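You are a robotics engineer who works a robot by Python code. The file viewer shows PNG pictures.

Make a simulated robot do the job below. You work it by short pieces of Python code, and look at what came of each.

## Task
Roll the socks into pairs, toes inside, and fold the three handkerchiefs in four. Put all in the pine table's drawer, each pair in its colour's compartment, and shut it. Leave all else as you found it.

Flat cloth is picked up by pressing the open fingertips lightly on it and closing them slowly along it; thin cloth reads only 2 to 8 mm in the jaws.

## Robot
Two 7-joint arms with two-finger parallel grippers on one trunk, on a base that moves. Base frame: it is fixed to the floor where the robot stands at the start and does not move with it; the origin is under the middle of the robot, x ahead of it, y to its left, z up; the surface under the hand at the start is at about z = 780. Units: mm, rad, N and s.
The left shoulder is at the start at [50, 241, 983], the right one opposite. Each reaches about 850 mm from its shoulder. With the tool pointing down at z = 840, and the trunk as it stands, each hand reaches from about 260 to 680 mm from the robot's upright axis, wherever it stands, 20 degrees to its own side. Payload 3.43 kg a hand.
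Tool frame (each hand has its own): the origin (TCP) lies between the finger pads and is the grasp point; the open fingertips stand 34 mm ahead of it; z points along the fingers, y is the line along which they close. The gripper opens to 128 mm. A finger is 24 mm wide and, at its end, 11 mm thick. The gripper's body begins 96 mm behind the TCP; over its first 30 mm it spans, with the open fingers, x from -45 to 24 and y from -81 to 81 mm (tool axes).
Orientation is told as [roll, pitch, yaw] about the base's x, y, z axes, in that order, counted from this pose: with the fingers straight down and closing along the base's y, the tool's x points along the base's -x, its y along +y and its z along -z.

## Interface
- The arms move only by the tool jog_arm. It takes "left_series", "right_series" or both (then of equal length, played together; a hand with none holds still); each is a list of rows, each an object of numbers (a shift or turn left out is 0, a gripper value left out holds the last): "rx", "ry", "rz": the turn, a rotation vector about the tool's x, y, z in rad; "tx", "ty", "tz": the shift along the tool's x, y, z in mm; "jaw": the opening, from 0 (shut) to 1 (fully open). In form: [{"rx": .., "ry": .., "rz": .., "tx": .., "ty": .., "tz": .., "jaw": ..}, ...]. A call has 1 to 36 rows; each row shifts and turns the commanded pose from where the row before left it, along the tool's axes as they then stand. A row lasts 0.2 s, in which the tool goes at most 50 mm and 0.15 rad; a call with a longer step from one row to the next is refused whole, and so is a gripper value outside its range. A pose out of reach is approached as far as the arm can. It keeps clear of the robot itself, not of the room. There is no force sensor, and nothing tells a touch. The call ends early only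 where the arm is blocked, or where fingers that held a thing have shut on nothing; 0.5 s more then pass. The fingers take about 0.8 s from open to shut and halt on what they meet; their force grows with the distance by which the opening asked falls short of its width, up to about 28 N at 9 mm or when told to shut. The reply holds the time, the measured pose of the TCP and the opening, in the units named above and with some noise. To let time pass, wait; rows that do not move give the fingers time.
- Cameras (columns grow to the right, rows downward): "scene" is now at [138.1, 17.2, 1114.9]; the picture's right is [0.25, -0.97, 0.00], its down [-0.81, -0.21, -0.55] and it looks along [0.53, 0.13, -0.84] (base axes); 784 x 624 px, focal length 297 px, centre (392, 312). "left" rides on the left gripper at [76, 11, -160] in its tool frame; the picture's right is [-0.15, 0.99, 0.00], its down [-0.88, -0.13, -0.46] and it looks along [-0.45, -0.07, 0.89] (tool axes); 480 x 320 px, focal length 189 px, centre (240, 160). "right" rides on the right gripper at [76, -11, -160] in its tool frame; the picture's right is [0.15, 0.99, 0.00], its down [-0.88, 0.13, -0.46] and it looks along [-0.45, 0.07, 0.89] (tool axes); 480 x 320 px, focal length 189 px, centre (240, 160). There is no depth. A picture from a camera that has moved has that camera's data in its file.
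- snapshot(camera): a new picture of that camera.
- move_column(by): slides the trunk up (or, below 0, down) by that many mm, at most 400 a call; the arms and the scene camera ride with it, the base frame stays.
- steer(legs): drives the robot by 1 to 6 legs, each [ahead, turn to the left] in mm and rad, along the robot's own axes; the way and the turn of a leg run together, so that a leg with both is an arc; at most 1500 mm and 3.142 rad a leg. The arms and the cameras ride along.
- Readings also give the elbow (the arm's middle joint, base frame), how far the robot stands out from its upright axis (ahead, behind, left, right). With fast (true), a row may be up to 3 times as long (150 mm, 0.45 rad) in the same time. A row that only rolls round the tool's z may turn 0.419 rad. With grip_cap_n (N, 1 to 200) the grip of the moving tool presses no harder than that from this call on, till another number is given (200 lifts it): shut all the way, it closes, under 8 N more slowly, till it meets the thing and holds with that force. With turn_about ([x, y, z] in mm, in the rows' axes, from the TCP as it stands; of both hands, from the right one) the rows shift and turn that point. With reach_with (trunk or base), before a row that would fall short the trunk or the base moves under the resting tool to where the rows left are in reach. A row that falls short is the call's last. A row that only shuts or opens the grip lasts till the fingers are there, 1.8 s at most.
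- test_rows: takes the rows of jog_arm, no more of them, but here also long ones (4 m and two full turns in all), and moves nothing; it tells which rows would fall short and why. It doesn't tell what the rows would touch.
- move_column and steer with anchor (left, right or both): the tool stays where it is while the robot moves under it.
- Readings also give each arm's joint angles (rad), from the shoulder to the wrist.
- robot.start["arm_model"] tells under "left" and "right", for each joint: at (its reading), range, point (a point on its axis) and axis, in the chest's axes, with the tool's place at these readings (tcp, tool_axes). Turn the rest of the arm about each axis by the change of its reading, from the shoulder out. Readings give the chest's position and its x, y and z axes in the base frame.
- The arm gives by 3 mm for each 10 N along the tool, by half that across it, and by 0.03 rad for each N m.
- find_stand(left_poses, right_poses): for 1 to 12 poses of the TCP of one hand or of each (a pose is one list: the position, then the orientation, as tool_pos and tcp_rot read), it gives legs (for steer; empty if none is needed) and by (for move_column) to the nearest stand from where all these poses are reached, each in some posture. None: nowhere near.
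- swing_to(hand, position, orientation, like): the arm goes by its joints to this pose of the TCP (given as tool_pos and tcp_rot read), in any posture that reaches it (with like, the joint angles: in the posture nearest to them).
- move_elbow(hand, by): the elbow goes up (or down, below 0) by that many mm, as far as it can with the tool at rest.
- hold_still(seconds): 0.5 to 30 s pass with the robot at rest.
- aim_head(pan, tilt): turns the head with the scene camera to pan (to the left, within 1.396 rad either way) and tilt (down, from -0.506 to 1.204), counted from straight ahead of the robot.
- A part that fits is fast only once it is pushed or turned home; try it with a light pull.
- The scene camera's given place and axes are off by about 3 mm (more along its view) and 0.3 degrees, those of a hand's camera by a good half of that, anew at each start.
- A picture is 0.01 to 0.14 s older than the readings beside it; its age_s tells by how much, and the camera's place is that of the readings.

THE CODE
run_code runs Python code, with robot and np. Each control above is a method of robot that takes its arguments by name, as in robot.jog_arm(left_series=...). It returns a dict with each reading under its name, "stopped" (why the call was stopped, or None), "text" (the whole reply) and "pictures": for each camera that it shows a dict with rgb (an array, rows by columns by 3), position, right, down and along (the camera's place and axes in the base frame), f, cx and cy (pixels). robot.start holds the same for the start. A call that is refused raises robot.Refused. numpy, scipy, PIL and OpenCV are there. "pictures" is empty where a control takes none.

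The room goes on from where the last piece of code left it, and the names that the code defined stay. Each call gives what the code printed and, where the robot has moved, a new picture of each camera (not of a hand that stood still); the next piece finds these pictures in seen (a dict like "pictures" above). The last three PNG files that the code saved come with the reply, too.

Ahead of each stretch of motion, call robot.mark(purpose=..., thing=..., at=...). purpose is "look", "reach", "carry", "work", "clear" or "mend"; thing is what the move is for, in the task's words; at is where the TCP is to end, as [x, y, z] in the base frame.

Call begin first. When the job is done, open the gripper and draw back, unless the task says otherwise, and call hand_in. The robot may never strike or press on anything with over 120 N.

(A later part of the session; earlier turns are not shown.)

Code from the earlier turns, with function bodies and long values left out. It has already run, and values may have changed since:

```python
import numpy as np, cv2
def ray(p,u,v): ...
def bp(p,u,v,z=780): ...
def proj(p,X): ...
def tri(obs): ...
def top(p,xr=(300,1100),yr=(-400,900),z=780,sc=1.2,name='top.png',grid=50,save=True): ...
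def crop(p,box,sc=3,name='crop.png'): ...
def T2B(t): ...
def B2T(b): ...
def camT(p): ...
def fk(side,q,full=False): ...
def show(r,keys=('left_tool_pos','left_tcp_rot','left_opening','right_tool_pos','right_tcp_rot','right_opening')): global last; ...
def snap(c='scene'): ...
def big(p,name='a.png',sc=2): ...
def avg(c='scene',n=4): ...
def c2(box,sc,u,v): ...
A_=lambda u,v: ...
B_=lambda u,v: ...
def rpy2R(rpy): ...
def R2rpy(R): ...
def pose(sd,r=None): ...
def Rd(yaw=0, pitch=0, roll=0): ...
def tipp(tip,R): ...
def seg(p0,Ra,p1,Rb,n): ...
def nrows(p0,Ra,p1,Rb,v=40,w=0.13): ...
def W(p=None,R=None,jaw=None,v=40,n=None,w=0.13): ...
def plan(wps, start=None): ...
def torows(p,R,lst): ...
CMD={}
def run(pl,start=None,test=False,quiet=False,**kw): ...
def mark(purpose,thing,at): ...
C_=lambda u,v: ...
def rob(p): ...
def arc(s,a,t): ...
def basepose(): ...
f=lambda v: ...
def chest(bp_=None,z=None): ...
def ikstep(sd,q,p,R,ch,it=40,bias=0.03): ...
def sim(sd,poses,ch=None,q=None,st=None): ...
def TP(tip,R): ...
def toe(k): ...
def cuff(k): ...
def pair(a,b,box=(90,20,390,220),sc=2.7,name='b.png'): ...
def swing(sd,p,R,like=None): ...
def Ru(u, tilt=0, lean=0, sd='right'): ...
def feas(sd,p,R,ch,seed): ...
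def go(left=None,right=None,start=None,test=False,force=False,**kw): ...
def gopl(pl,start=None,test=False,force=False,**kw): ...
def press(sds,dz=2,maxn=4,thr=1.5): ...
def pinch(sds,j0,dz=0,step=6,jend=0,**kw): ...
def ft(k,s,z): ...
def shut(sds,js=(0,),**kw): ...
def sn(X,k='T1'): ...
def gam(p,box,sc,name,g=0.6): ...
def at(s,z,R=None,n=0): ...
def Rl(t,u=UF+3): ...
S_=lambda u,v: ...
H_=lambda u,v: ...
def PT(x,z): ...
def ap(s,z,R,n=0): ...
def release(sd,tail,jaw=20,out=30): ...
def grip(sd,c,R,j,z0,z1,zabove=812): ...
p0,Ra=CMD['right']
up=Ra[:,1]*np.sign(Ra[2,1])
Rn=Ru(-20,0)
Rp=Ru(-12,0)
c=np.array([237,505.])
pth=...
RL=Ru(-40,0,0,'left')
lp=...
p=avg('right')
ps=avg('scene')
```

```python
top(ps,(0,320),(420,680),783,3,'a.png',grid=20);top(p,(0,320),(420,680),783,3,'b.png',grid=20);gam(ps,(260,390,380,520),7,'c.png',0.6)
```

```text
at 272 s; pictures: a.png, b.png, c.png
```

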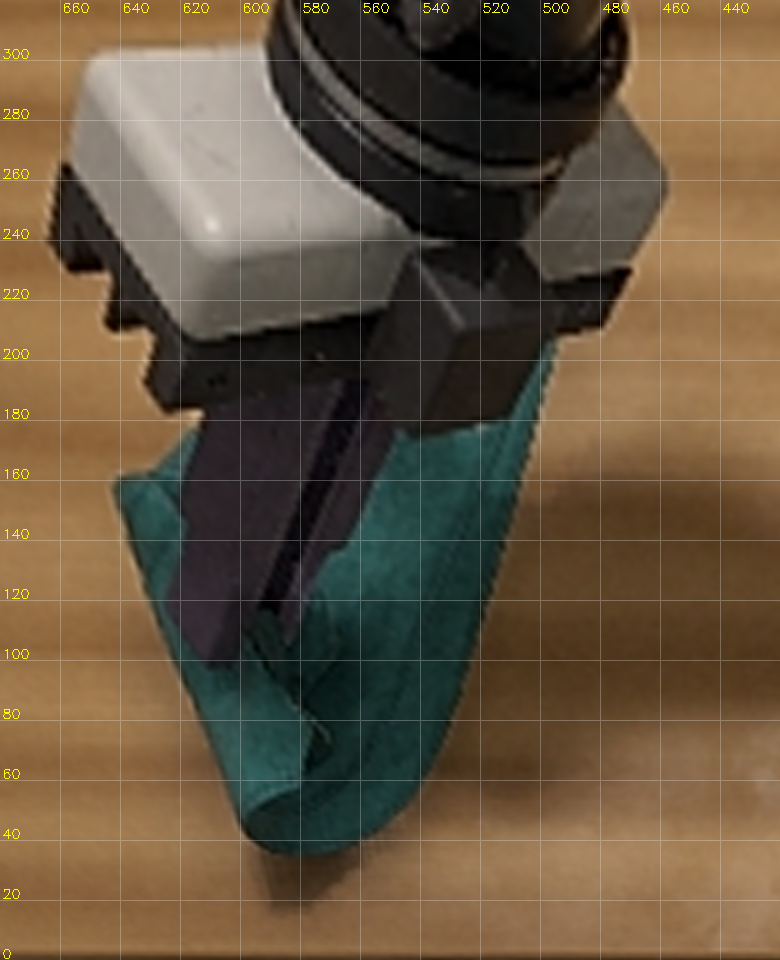

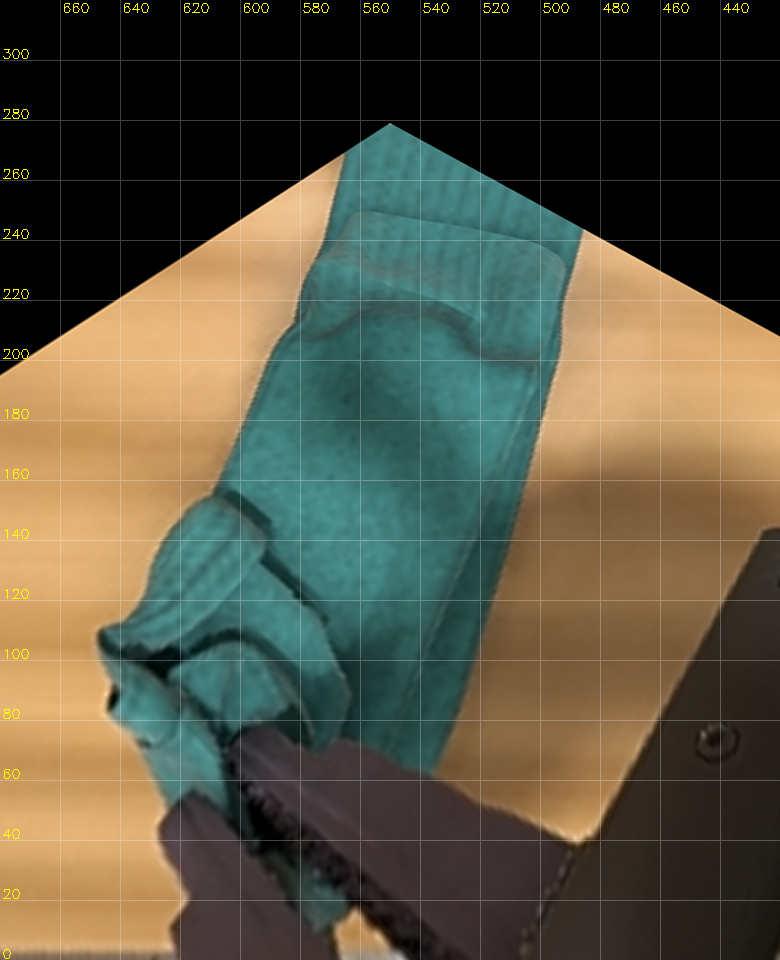

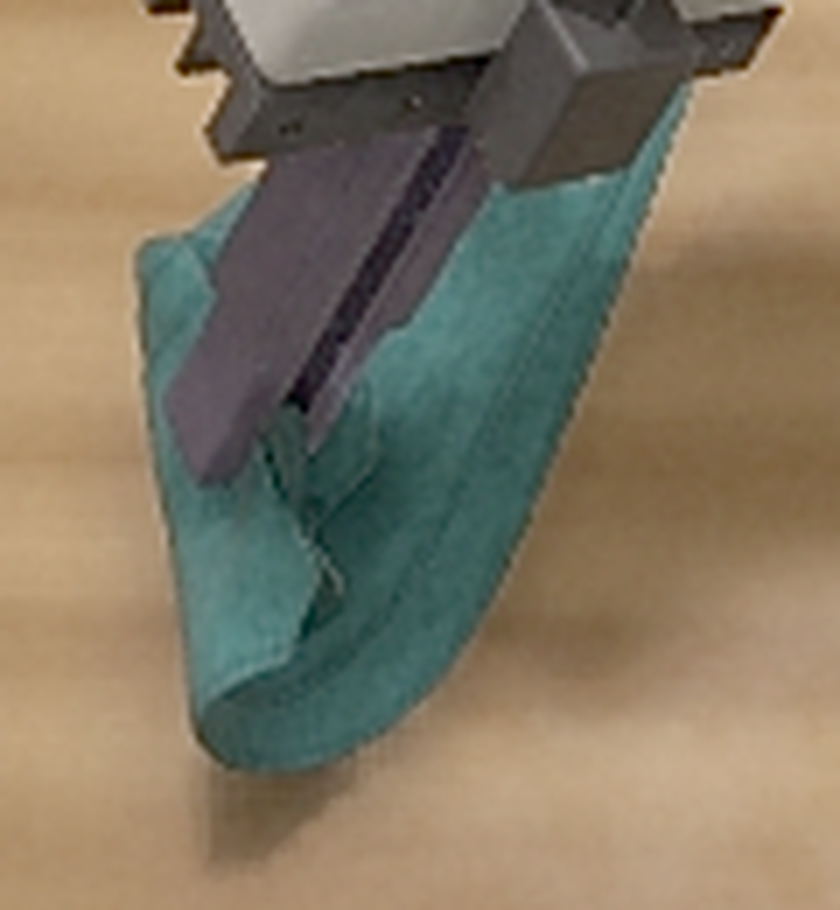

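```python
pth=[([80,616,839],Ru(-68,-54)),([81,612,827],Ru(-68,-64)),([93,583,821],Ru(-60,-64)),([105,560,806],Ru(-50,-62))]
sim('right',[TP(*a) for a in pth])
mark('work','teal socks',tipp(*pth[-1]))
r=go(right=[W(tipp(t,R),R,v=18) for t,R in pth],start=dict(CMD))
p=avg('right');gam(p,(140,40,360,220),5,'b.png',0.7);ps=avg('scene');gam(ps,(250,370,410,520),6,'a.png',0.6)
```

```text
[ 90. 590. 859.] q [ 1.12  0.26 -1.65  1.59 -1.25  0.68  0.58] bad 0.0 elb [  91.  128. 1059.]
   [ 92. 584. 842.] q [ 0.93  0.29 -1.52  1.48 -1.08  0.73  0.24] bad 0.0 elb [  59.  116. 1012.]
   [108. 557. 836.] q [ 0.93  0.27 -1.46  1.32 -0.99  0.98  0.04] bad 0.0 elb [  63.  124. 1014.]
   [124. 537. 822.] q [ 0.98  0.16 -1.46  1.06 -0.95  1.24 -0.14] bad 0.0 elb [  75.  157. 1023.]
9 rows: every row is in reach
right err [ 0.4  0.3 -0.8] 0.005
t 274.5 stopped: None
  left T [200.6 809.3 915.5] rot [-0.002, -0.003, 0.616] open 39.8 q [ 1.92  1.19 -2.14  1.81  1.64 -1.31  1.45] elb [ -54.  951. 1228.]
  right T [124.7 537.3 821.2] rot [-1.077, 0.0, -2.7] open 7.3 q [ 0.98  0.16 -1.46  1.05 -0.96  1.24 -0.14] elb [  75.  158. 1023.]
  base T [-237.3  428.6] hd -0.002 chest [-233.1  428.5 1192.6]
at 275 s; pictures: scene, right, b.png, a.png
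```

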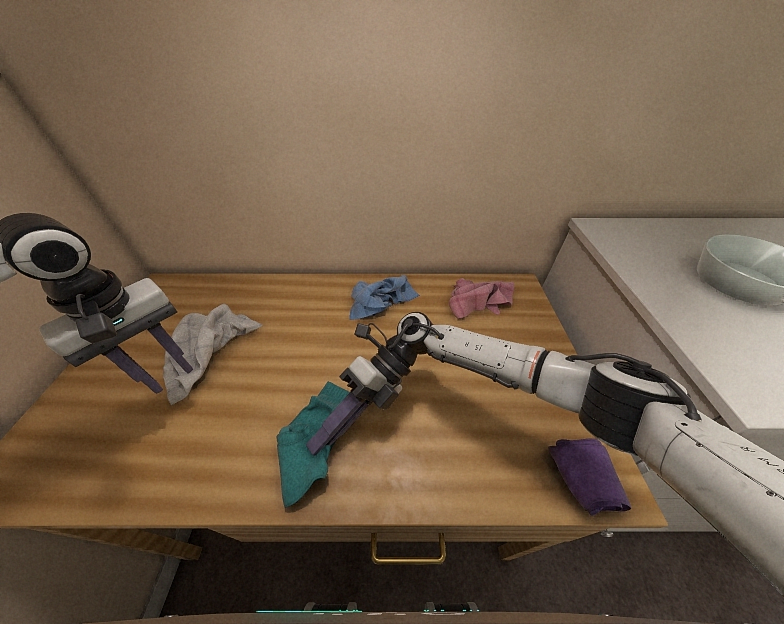

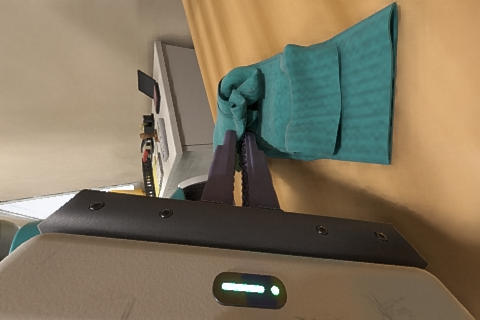

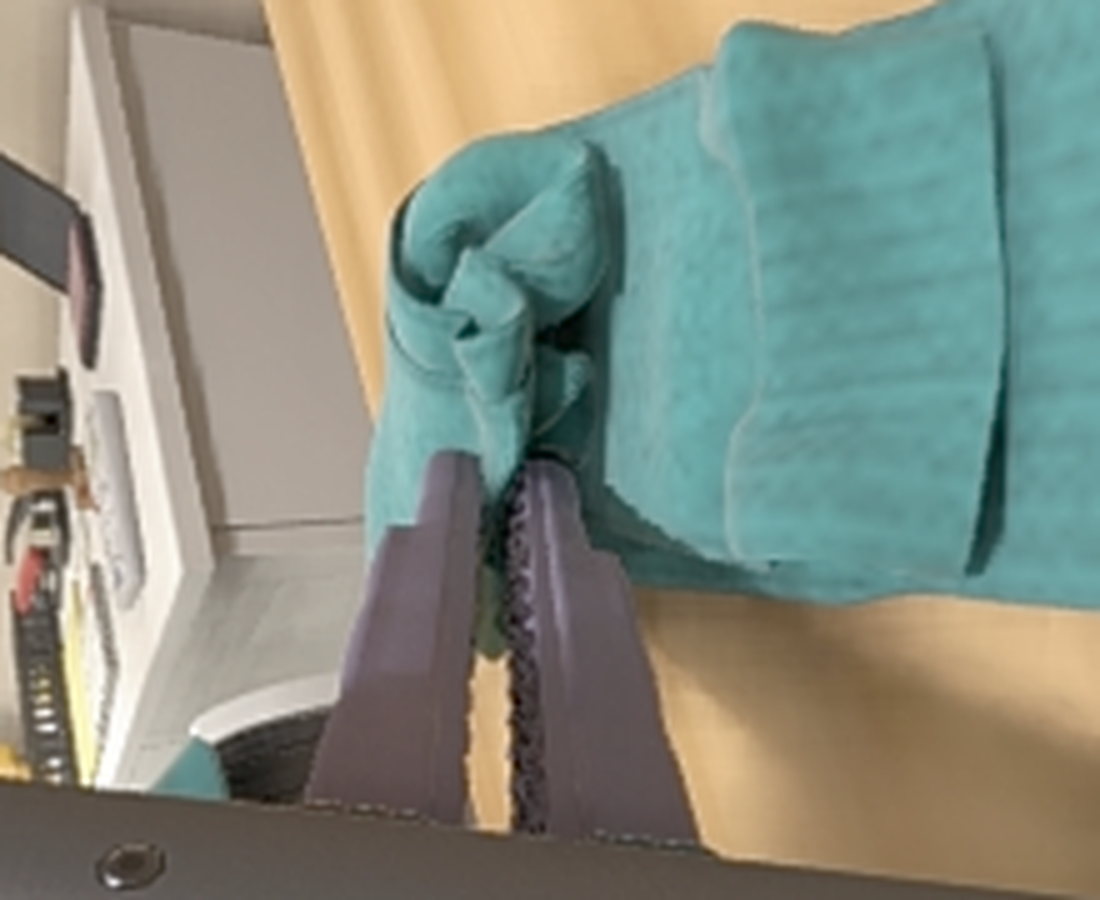

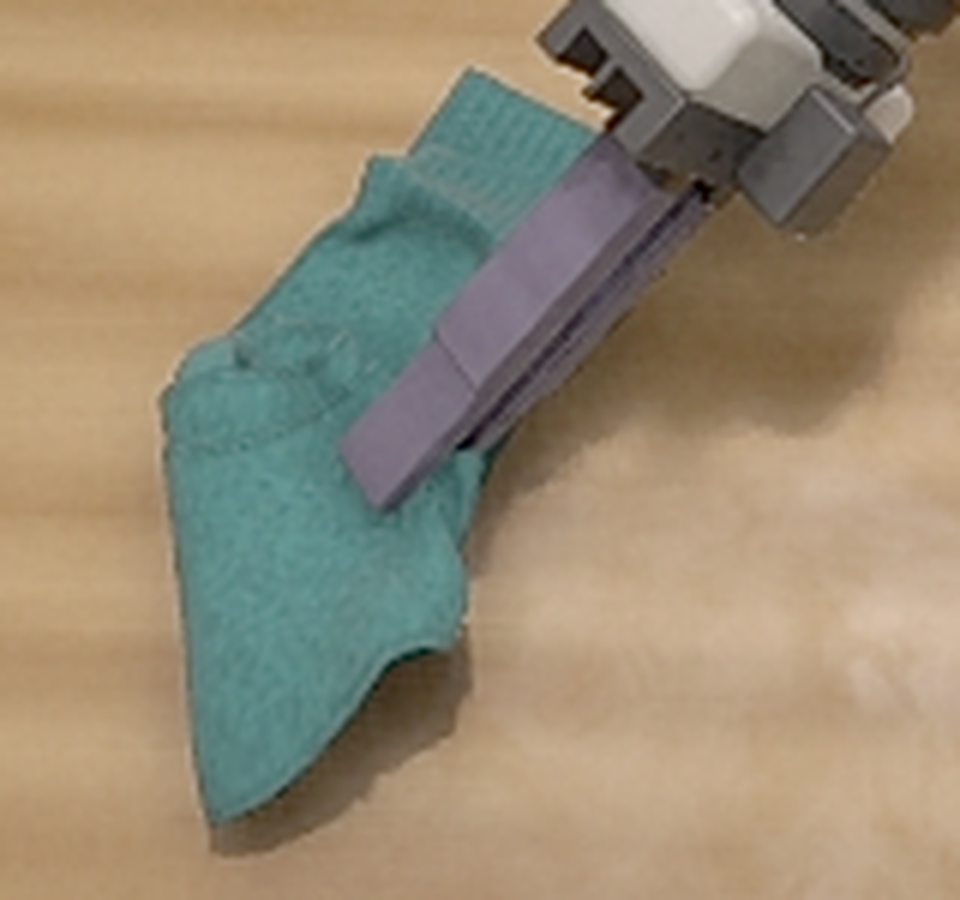

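```python
top(ps,(0,280),(440,680),795,3.4,'a.png',grid=20);top(p,(0,280),(440,680),785,3.4,'b.png',grid=20)
```

```text
at 275 s; pictures: a.png, b.png
```

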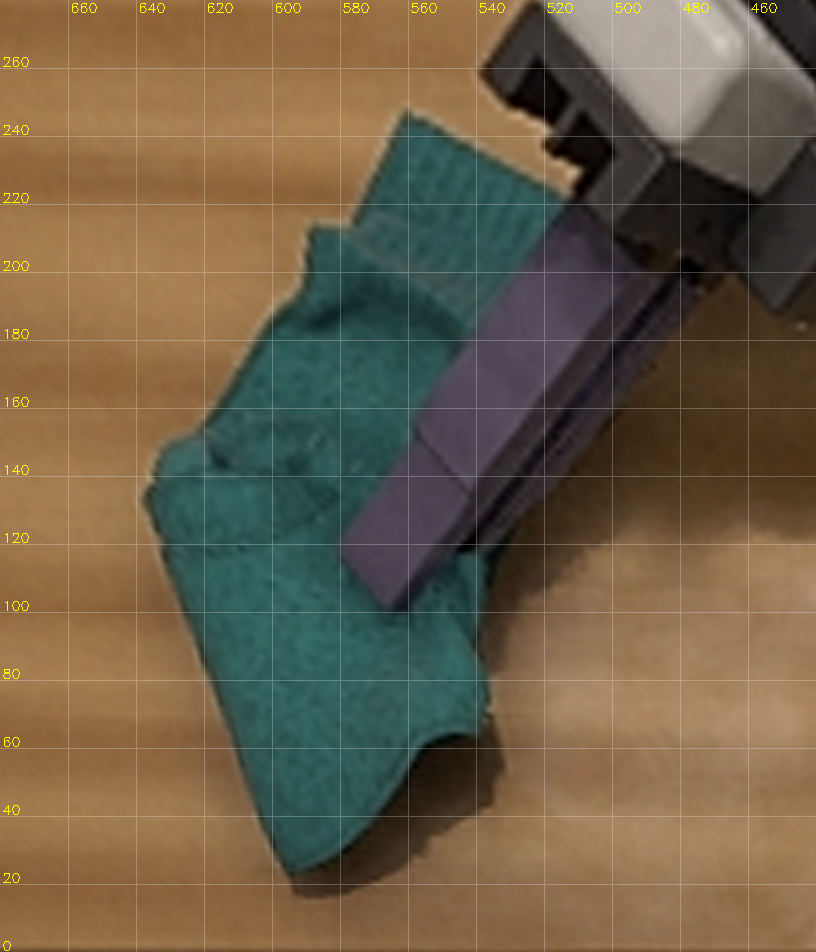

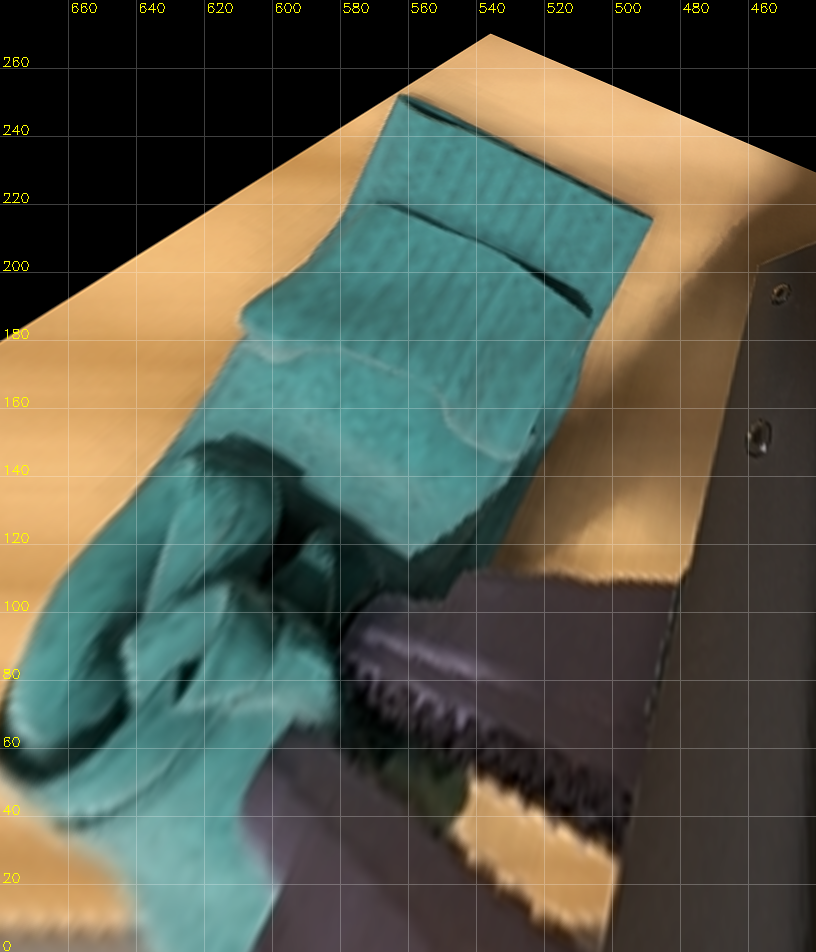

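```python
pth=[([100,588,832],Ru(-60,-46)),([90,640,834],Ru(-76,-20)),([90,678,812],Ru(-82,-6)),([93,694,803],Ru(-84,-3))]
sim('right',[TP(*a) for a in pth])
mark('mend','teal socks',tipp(*pth[-1]))
r=go(right=[W(tipp(t,R),R,v=25) for t,R in pth],start=dict(CMD))
p=avg('right');gam(p,(140,20,400,220),4.5,'b.png',0.7);ps=avg('scene');top(ps,(0,300),(460,760),785,3.2,'a.png',grid=20);top(p,(0,300),(460,760),785,3.2,'c.png',grid=20)
```

```text
[112. 567. 856.] q [ 1.19  0.21 -1.63  1.47 -1.22  0.91  0.47] bad 0.0 elb [ 101.  141. 1078.]
   [ 93. 629. 866.] q [ 1.51 -0.18 -1.85  1.47 -1.54  0.96  1.38] bad 0.0 elb [ 117.  261. 1169.]
   [ 90. 674. 846.] q [ 1.19 -0.4  -1.57  1.04 -1.94  1.45  1.39] bad 60.6 elb [  74.  326. 1088.]
   [ 93. 692. 837.] q [ 1.16 -0.4  -1.57  0.89 -1.97  1.48  1.38] bad 134.7 elb [  71.  326. 1082.]
12 rows: right hand would fall short: row 10, 11, 12 (row 10: the arm would meet the robot's body; short by 16.0 mm and 0.087 rad; no clear posture reaches the last pose from here; it does with the tool turned by [0.524, -0.087, 0.0] rad about the base axes; with reach_with the robot looks for a place from which the rows are in reach)
Traceback (most recent call last):
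  File "code100", line 4, in <module>
    r=go(right=[W(tipp(t,R),R,v=25) for t,R in pth],start=dict(CMD))
  File "code30", line 5, in go
    return gopl(plan(w,start),start,test,force,**kw)
  File "code30", line 9, in gopl
    if 'short' in r['text'] and not force: raise RuntimeError('not in reach')
                                           ^^^^^^^^^^^^^^^^^^^^^^^^^^^^^^^^^^
RuntimeError: not in reach
at 275 s; pictures: scene
```

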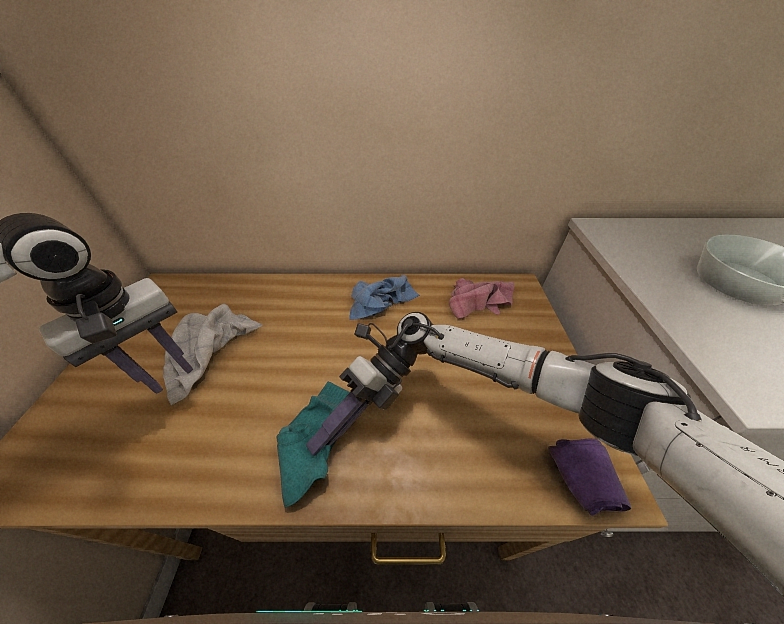

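```python
pth=[([100,588,830],Ru(-60,-48)),([92,636,830],Ru(-76,-26)),([90,668,812],Ru(-82,-22)),([93,688,803],Ru(-84,-25))]
sim('right',[TP(*a) for a in pth])
mark('mend','teal socks',tipp(*pth[-1]))
r=go(right=[W(tipp(t,R),R,v=25) for t,R in pth],start=dict(CMD))
p=avg('right');gam(p,(140,20,400,220),4.5,'b.png',0.7);ps=avg('scene');top(ps,(0,300),(460,760),785,3.2,'a.png',grid=20);top(p,(0,300),(460,760),785,3.2,'c.png',grid=20)
```

```text
[113. 566. 853.] q [ 1.16  0.22 -1.62  1.46 -1.2   0.91  0.42] bad 0.0 elb [  97.  138. 1070.]
   [ 96. 622. 861.] q [ 1.47 -0.08 -1.85  1.53 -1.57  0.85  1.35] bad 0.0 elb [ 122.  232. 1155.]
   [ 92. 655. 844.] q [ 1.45 -0.24 -1.88  1.39 -1.62  0.89  1.51] bad 0.0 elb [ 110.  280. 1150.]
   [ 95. 674. 834.] q [ 1.39 -0.27 -1.88  1.33 -1.66  0.85  1.53] bad 0.0 elb [ 105.  287. 1135.]
10 rows: every row is in reach
right err [ 0.7  0.6 -1.4] 0.005
t 277.0 stopped: None
  left T [200.6 809.3 915.5] rot [-0.002, -0.003, 0.616] open 39.8 q [ 1.92  1.19 -2.14  1.81  1.64 -1.31  1.45] elb [ -54.  951. 1228.]
  right T [ 95.2 674.3 832.4] rot [-0.431, 0.0, 2.991] open 6.6 q [ 1.4  -0.28 -1.89  1.32 -1.64  0.84  1.52] elb [ 104.  290. 1138.]
  base T [-237.3  428.6] hd -0.002 chest [-233.2  428.6 1192.6]
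at 278 s; pictures: scene, right, b.png, a.png, c.png
```

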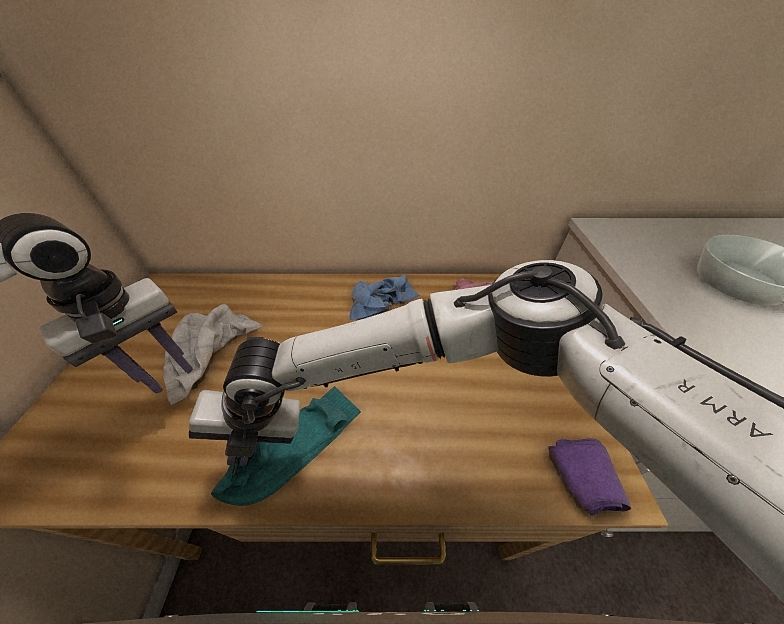

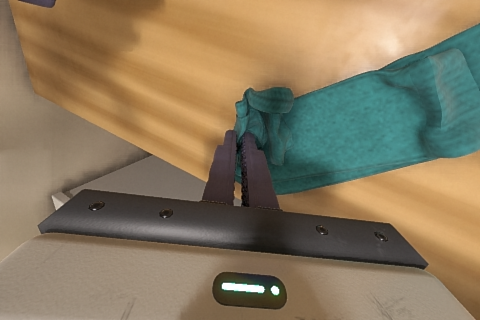

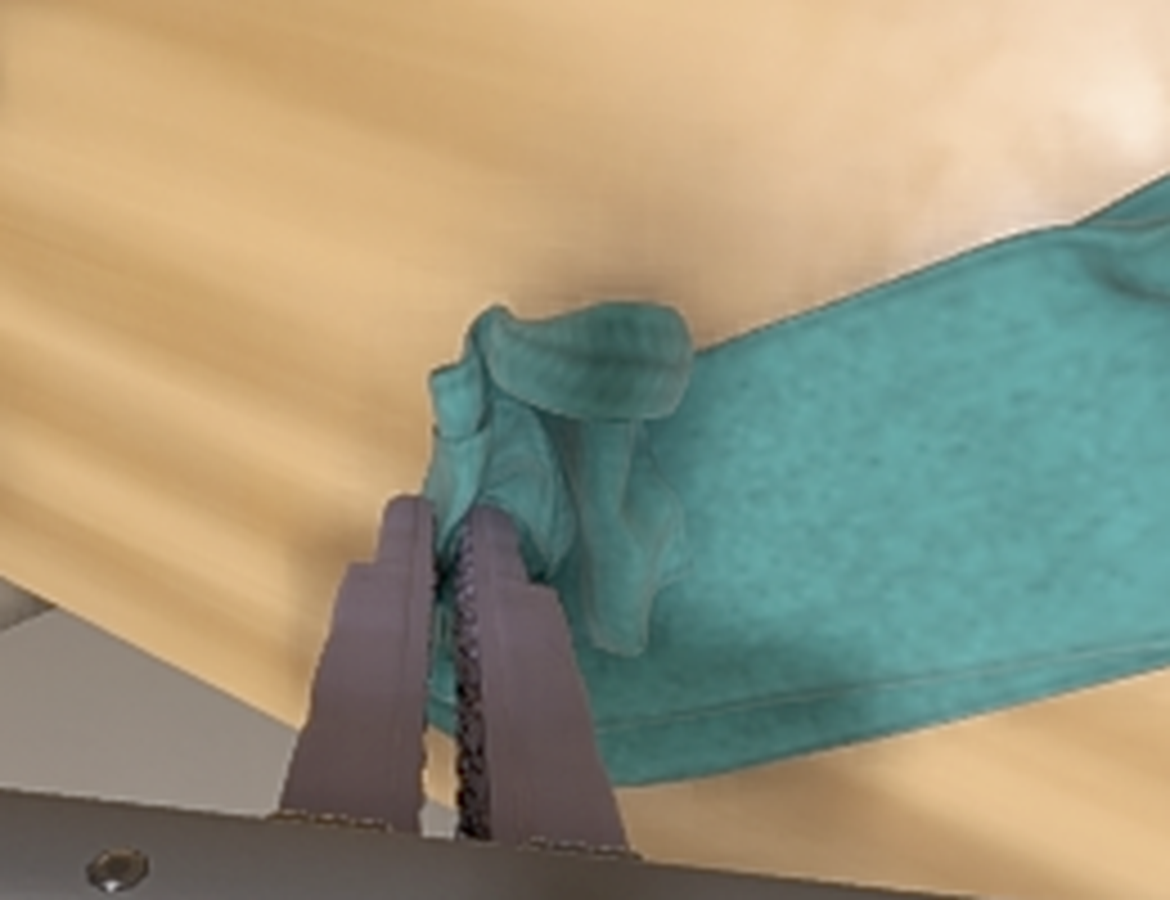

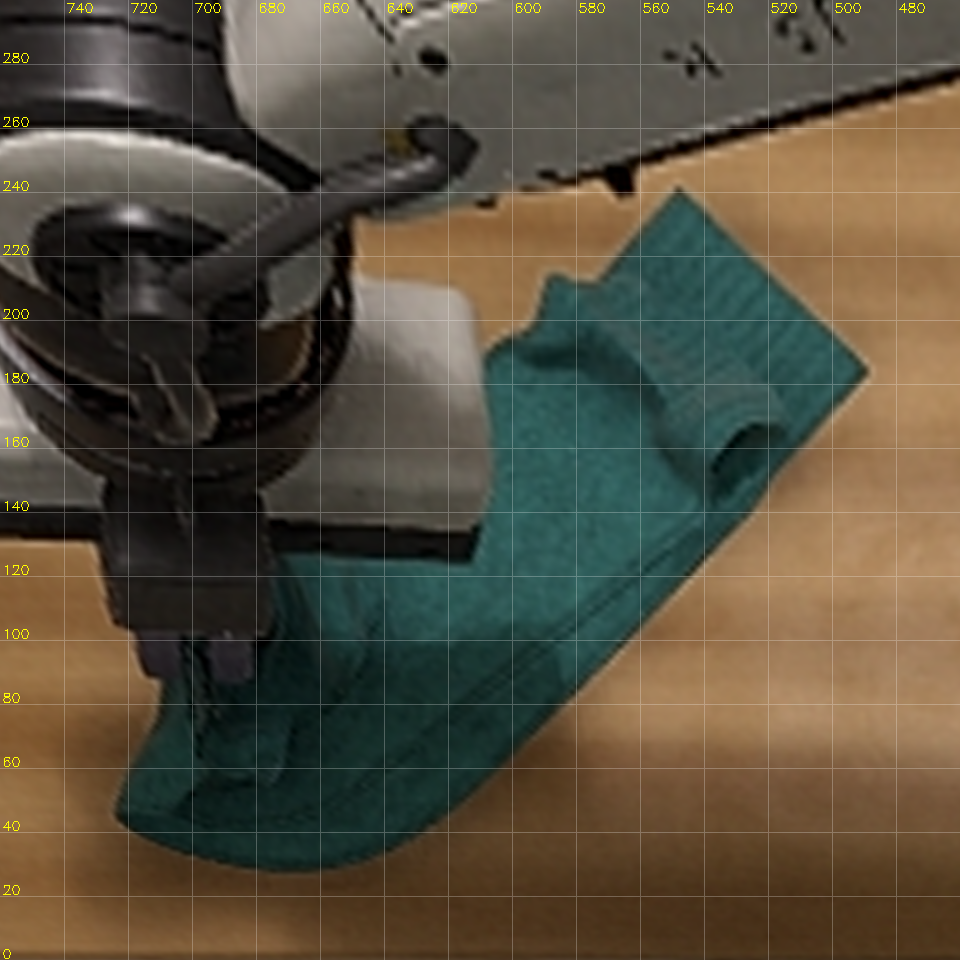

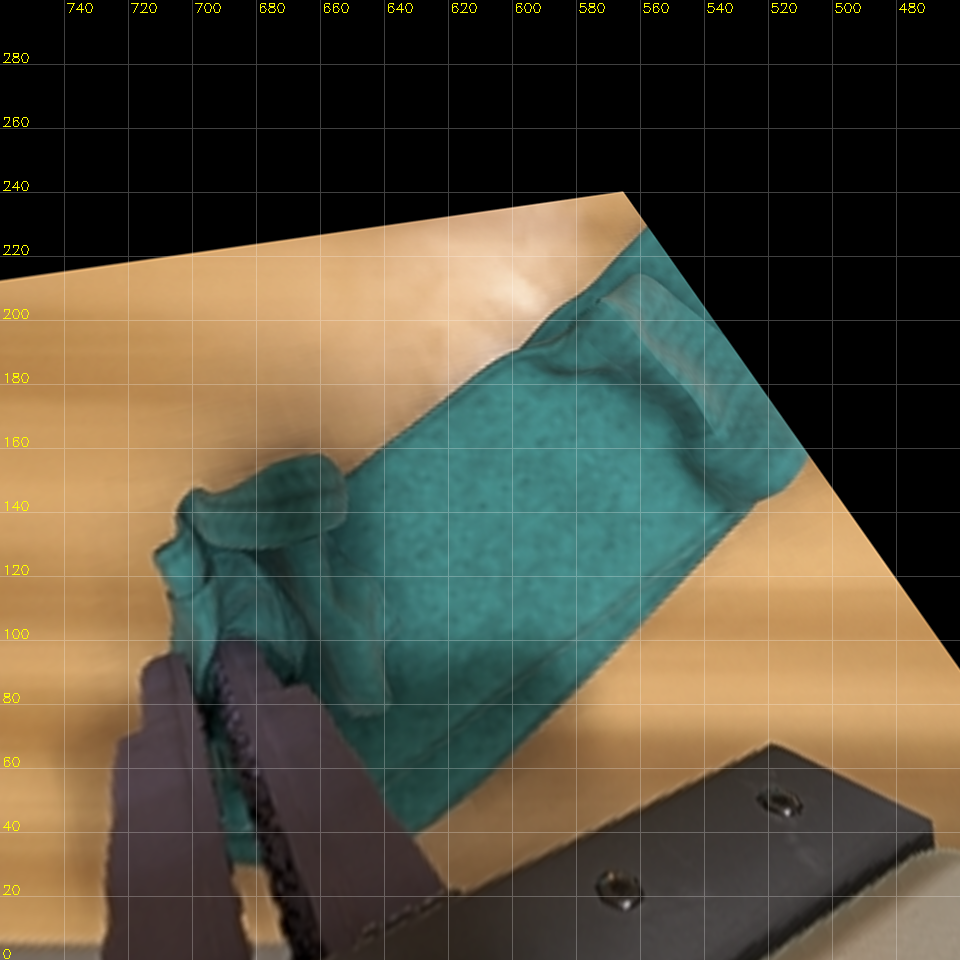

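```python
pth=[([96,679,815],Ru(-80,-44)),([101,658,821],Ru(-70,-61)),([108,638,818],Ru(-58,-64)),([116,624,807],Ru(-50,-62))]
sim('right',[TP(*a) for a in pth])
mark('work','teal socks',tipp(*pth[-1]))
r=go(right=[W(tipp(t,R),R,v=18) for t,R in pth],start=dict(CMD))
p=avg('right');gam(p,(140,20,400,220),4.5,'b.png',0.7);ps=avg('scene');top(ps,(0,300),(460,760),795,3.2,'a.png',grid=20)
```

```text
[100. 656. 839.] q [ 1.28 -0.   -1.84  1.49 -1.63  0.54  1.25] bad 0.0 elb [ 112.  208. 1098.]
   [111. 630. 837.] q [ 0.97  0.14 -1.55  1.34 -1.14  0.7   0.33] bad 0.0 elb [  73.  164. 1018.]
   [124. 612. 833.] q [ 0.95  0.04 -1.44  1.04 -0.99  1.06 -0.01] bad 0.0 elb [  71.  194. 1015.]
   [135. 601. 823.] q [ 1.   -0.08 -1.44  0.77 -0.96  1.27 -0.17] bad 0.0 elb [  76.  231. 1028.]
10 rows: every row is in reach
right err [ 0.4  0.3 -1.8] 0.005
t 280.1 stopped: None
  left T [200.6 809.4 915.4] rot [-0.002, -0.003, 0.616] open 39.8 q [ 1.92  1.19 -2.14  1.81  1.64 -1.31  1.45] elb [ -54.  951. 1228.]
  right T [135.6 601.4 821.2] rot [-1.086, -0.002, -2.703] open 6.5 q [ 0.99 -0.09 -1.43  0.76 -0.98  1.28 -0.18] elb [  74.  233. 1026.]
  base T [-237.3  428.6] hd -0.002 chest [-233.1  428.7 1192.6]
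at 281 s; pictures: scene, right, b.png, a.png
```

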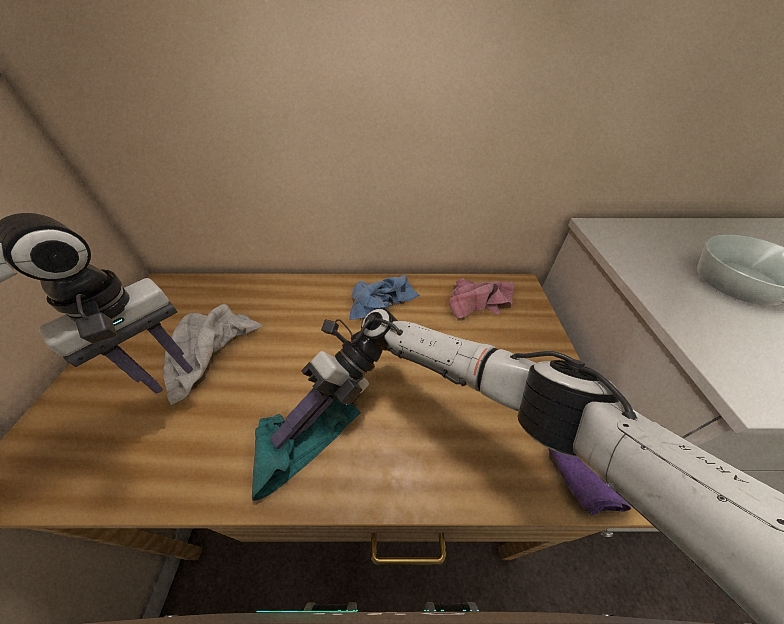

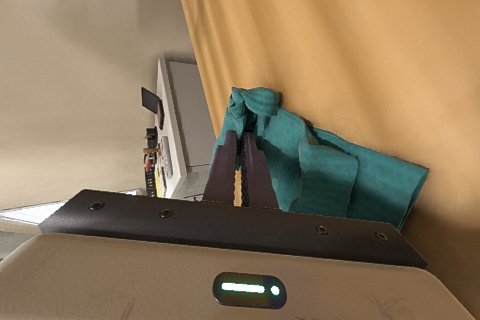

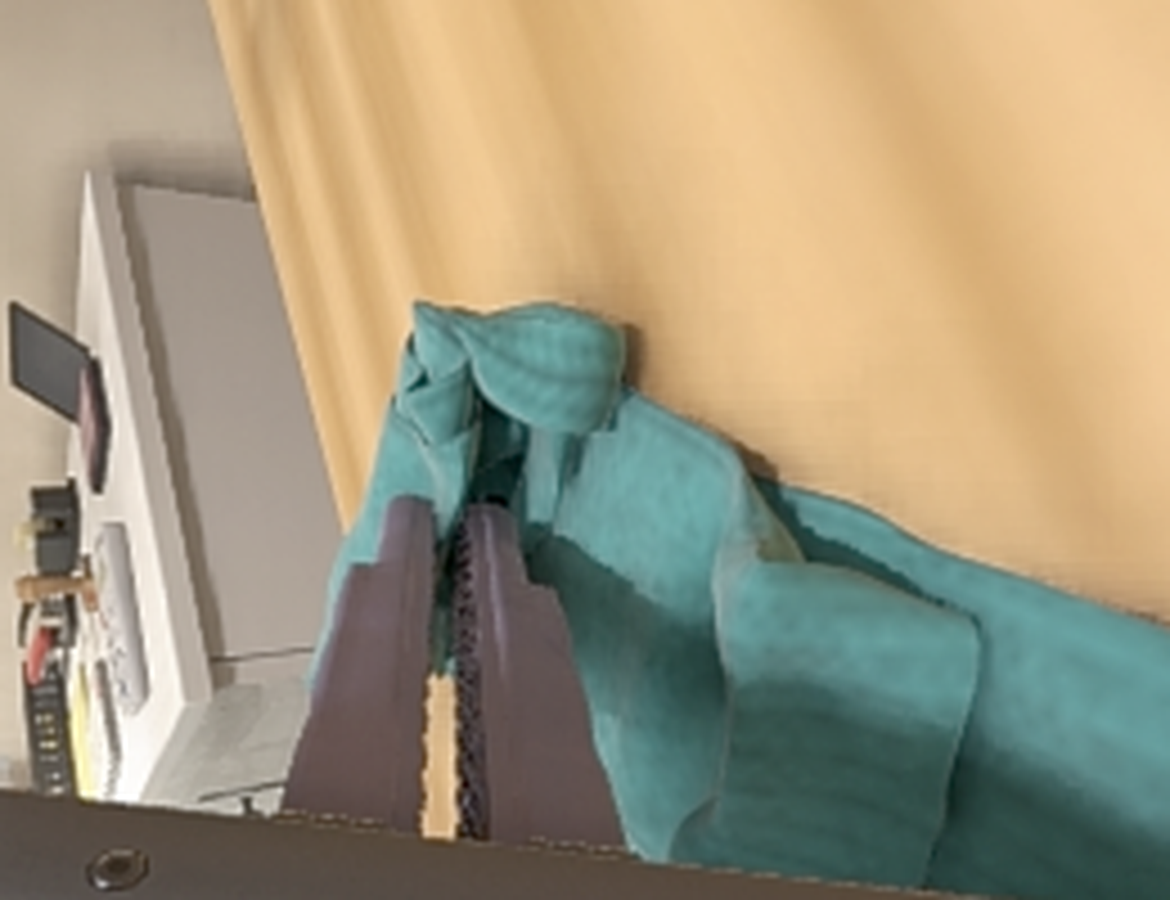

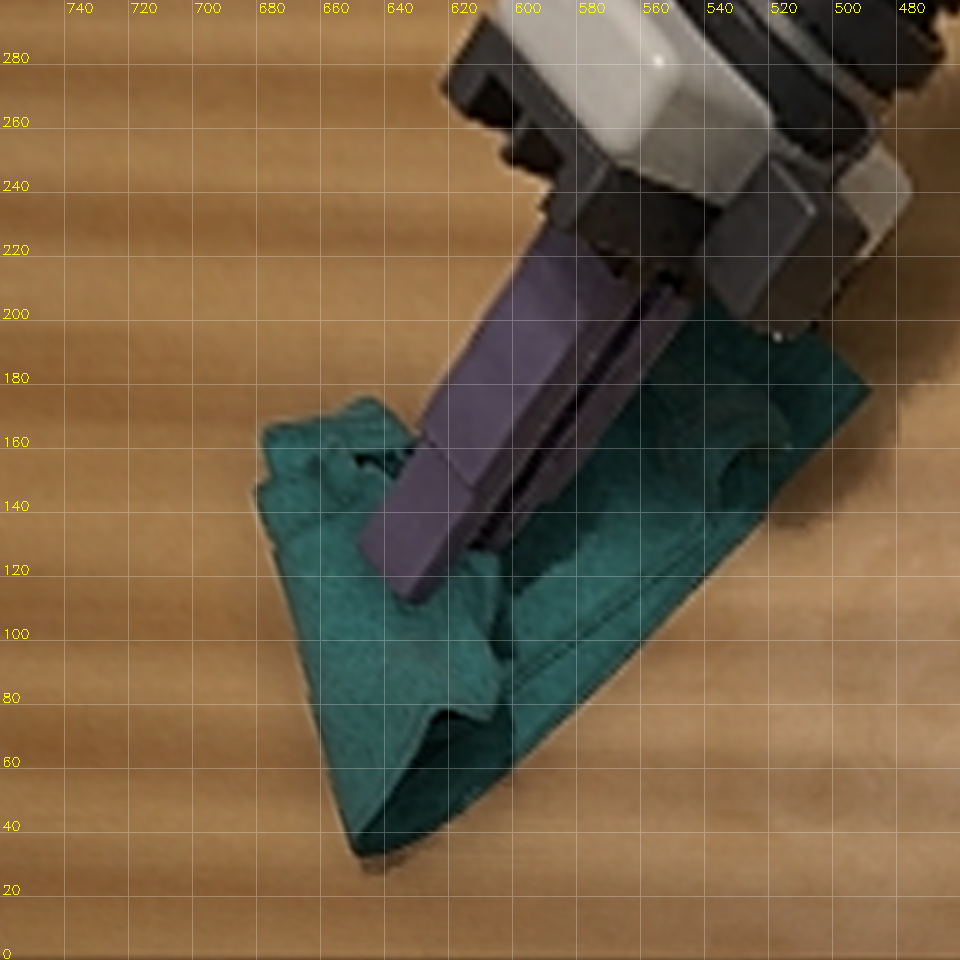

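```python
mark('clear','teal socks',[250,330,930])
p0,Ra=CMD['right'];up=Ra[:,1]*np.sign(Ra[2,1])
Rb=Ru(-50,-58)
r=go(right=[W(p0+up*3+[0,0,-1],Ra,22,n=1),W(p0+up*8+[0,0,-3],Ra,22,n=2),W(tipp([137,598,824],Rb),Rb,24,v=12),W(tipp([160,550,865],Ru(-45,-42)),Ru(-45,-42),36)],start=dict(CMD),quiet=True)
Rn=Ru(-66,6,0,'left')
mark('reach','teal socks',tipp([104,660,850],Rn))
r=go(right=[W(tipp([210,430,900],Ru(-25,-15)),Ru(-25,-15),40,w=0.15),W([260,300,930],Ru(0,0),40,w=0.15)],left=[W([170,770,910],Ru(-48,2,0,'left'),40),W(tipp([104,662,852],Rn),Rn,40)],start=dict(CMD))
p=avg('left');gam(p,(120,20,340,210),5,'b.png',0.7);top(p,(0,280),(460,740),795,3.4,'c.png',grid=20)
```

```text
10 rows: every row is in reach
8 rows: every row is in reach
left err [ 0.2 -0.7 -0.1] 0.004
right err [-0.1  0.3 -0.3] 0.007
t 285.0 stopped: None
  left T [102.7 664.6 885.7] rot [-0.101, 0.0, 0.164] open 39.8 q [ 1.82  1.13 -2.12  2.31  1.42 -1.15  1.6 ] elb [ -34.  941. 1217.]
  right T [259.9 300.3 929.7] rot [0.005, -0.005, -1.827] open 40.5 q [ 1.61  0.51 -1.7   1.58 -1.54  1.46 -0.51] elb [  96.   51. 1200.]
  base T [-237.3  428.6] hd -0.002 chest [-232.9  428.7 1191. ]
at 285 s; pictures: scene, right, left, b.png, c.png
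```

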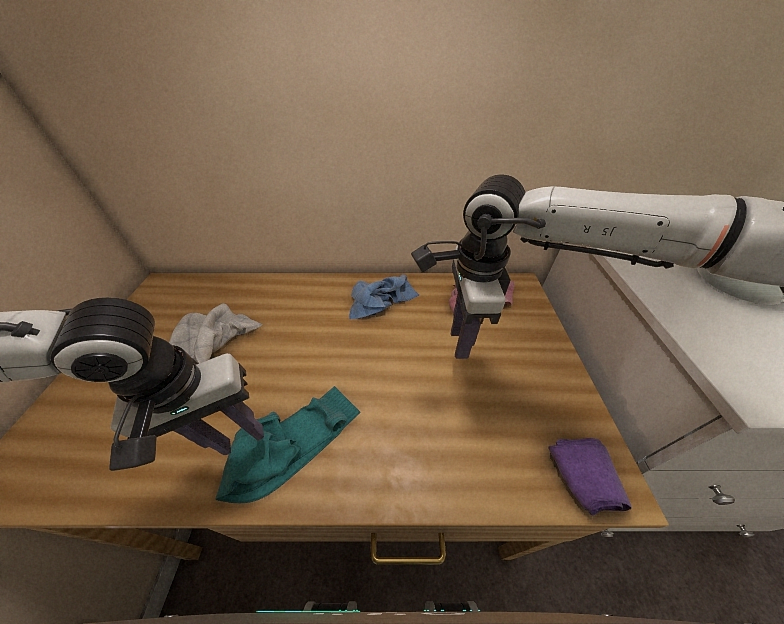

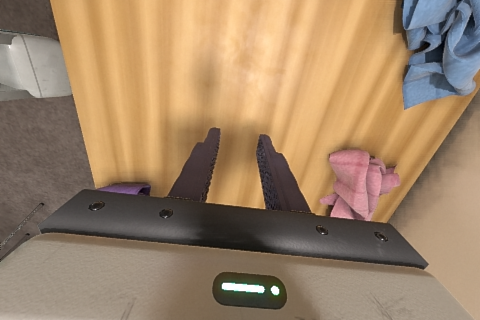

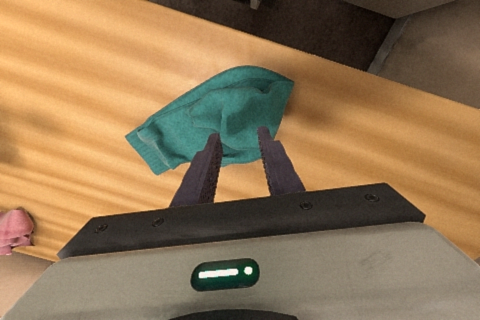

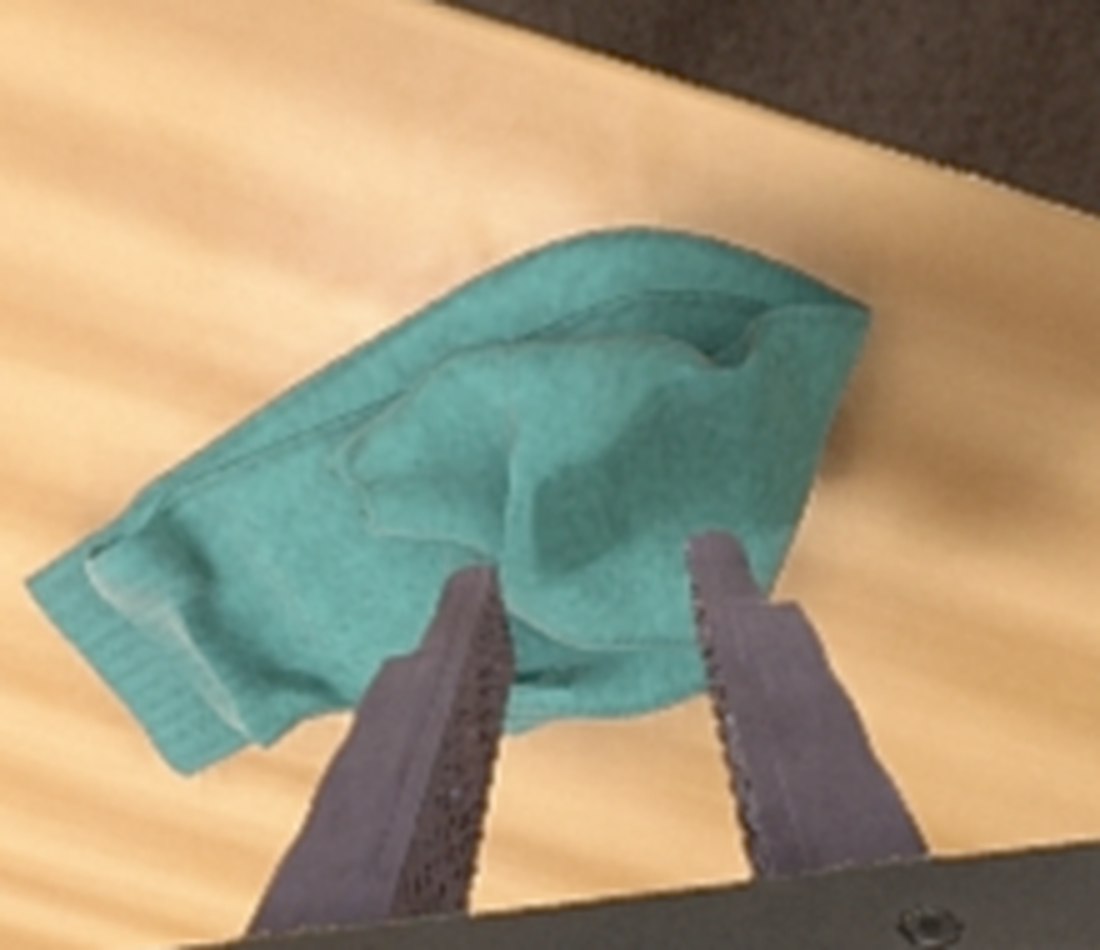

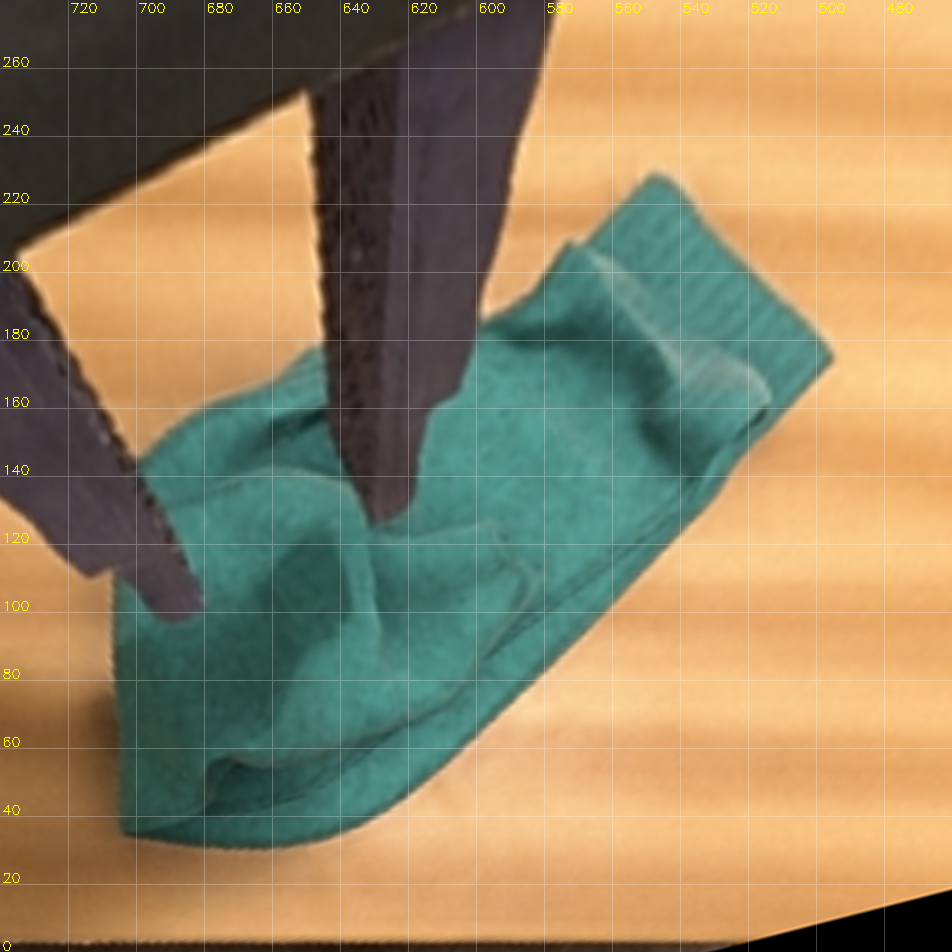

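```python
ps=avg('scene');gam(ps,(205,380,375,515),7,'a.png',0.6);top(ps,(0,280),(460,740),792,3.4,'c.png',grid=20)
X,e=tri([(p,120+512/5,20+440/5),(ps,272,452)]);print(X,e)
```

```text
[ 91.55538297 629.67912423 814.55088938] [array([-2. ,  4.7]), array([-1.2,  4. ])]
at 285 s; pictures: a.png, c.png
```

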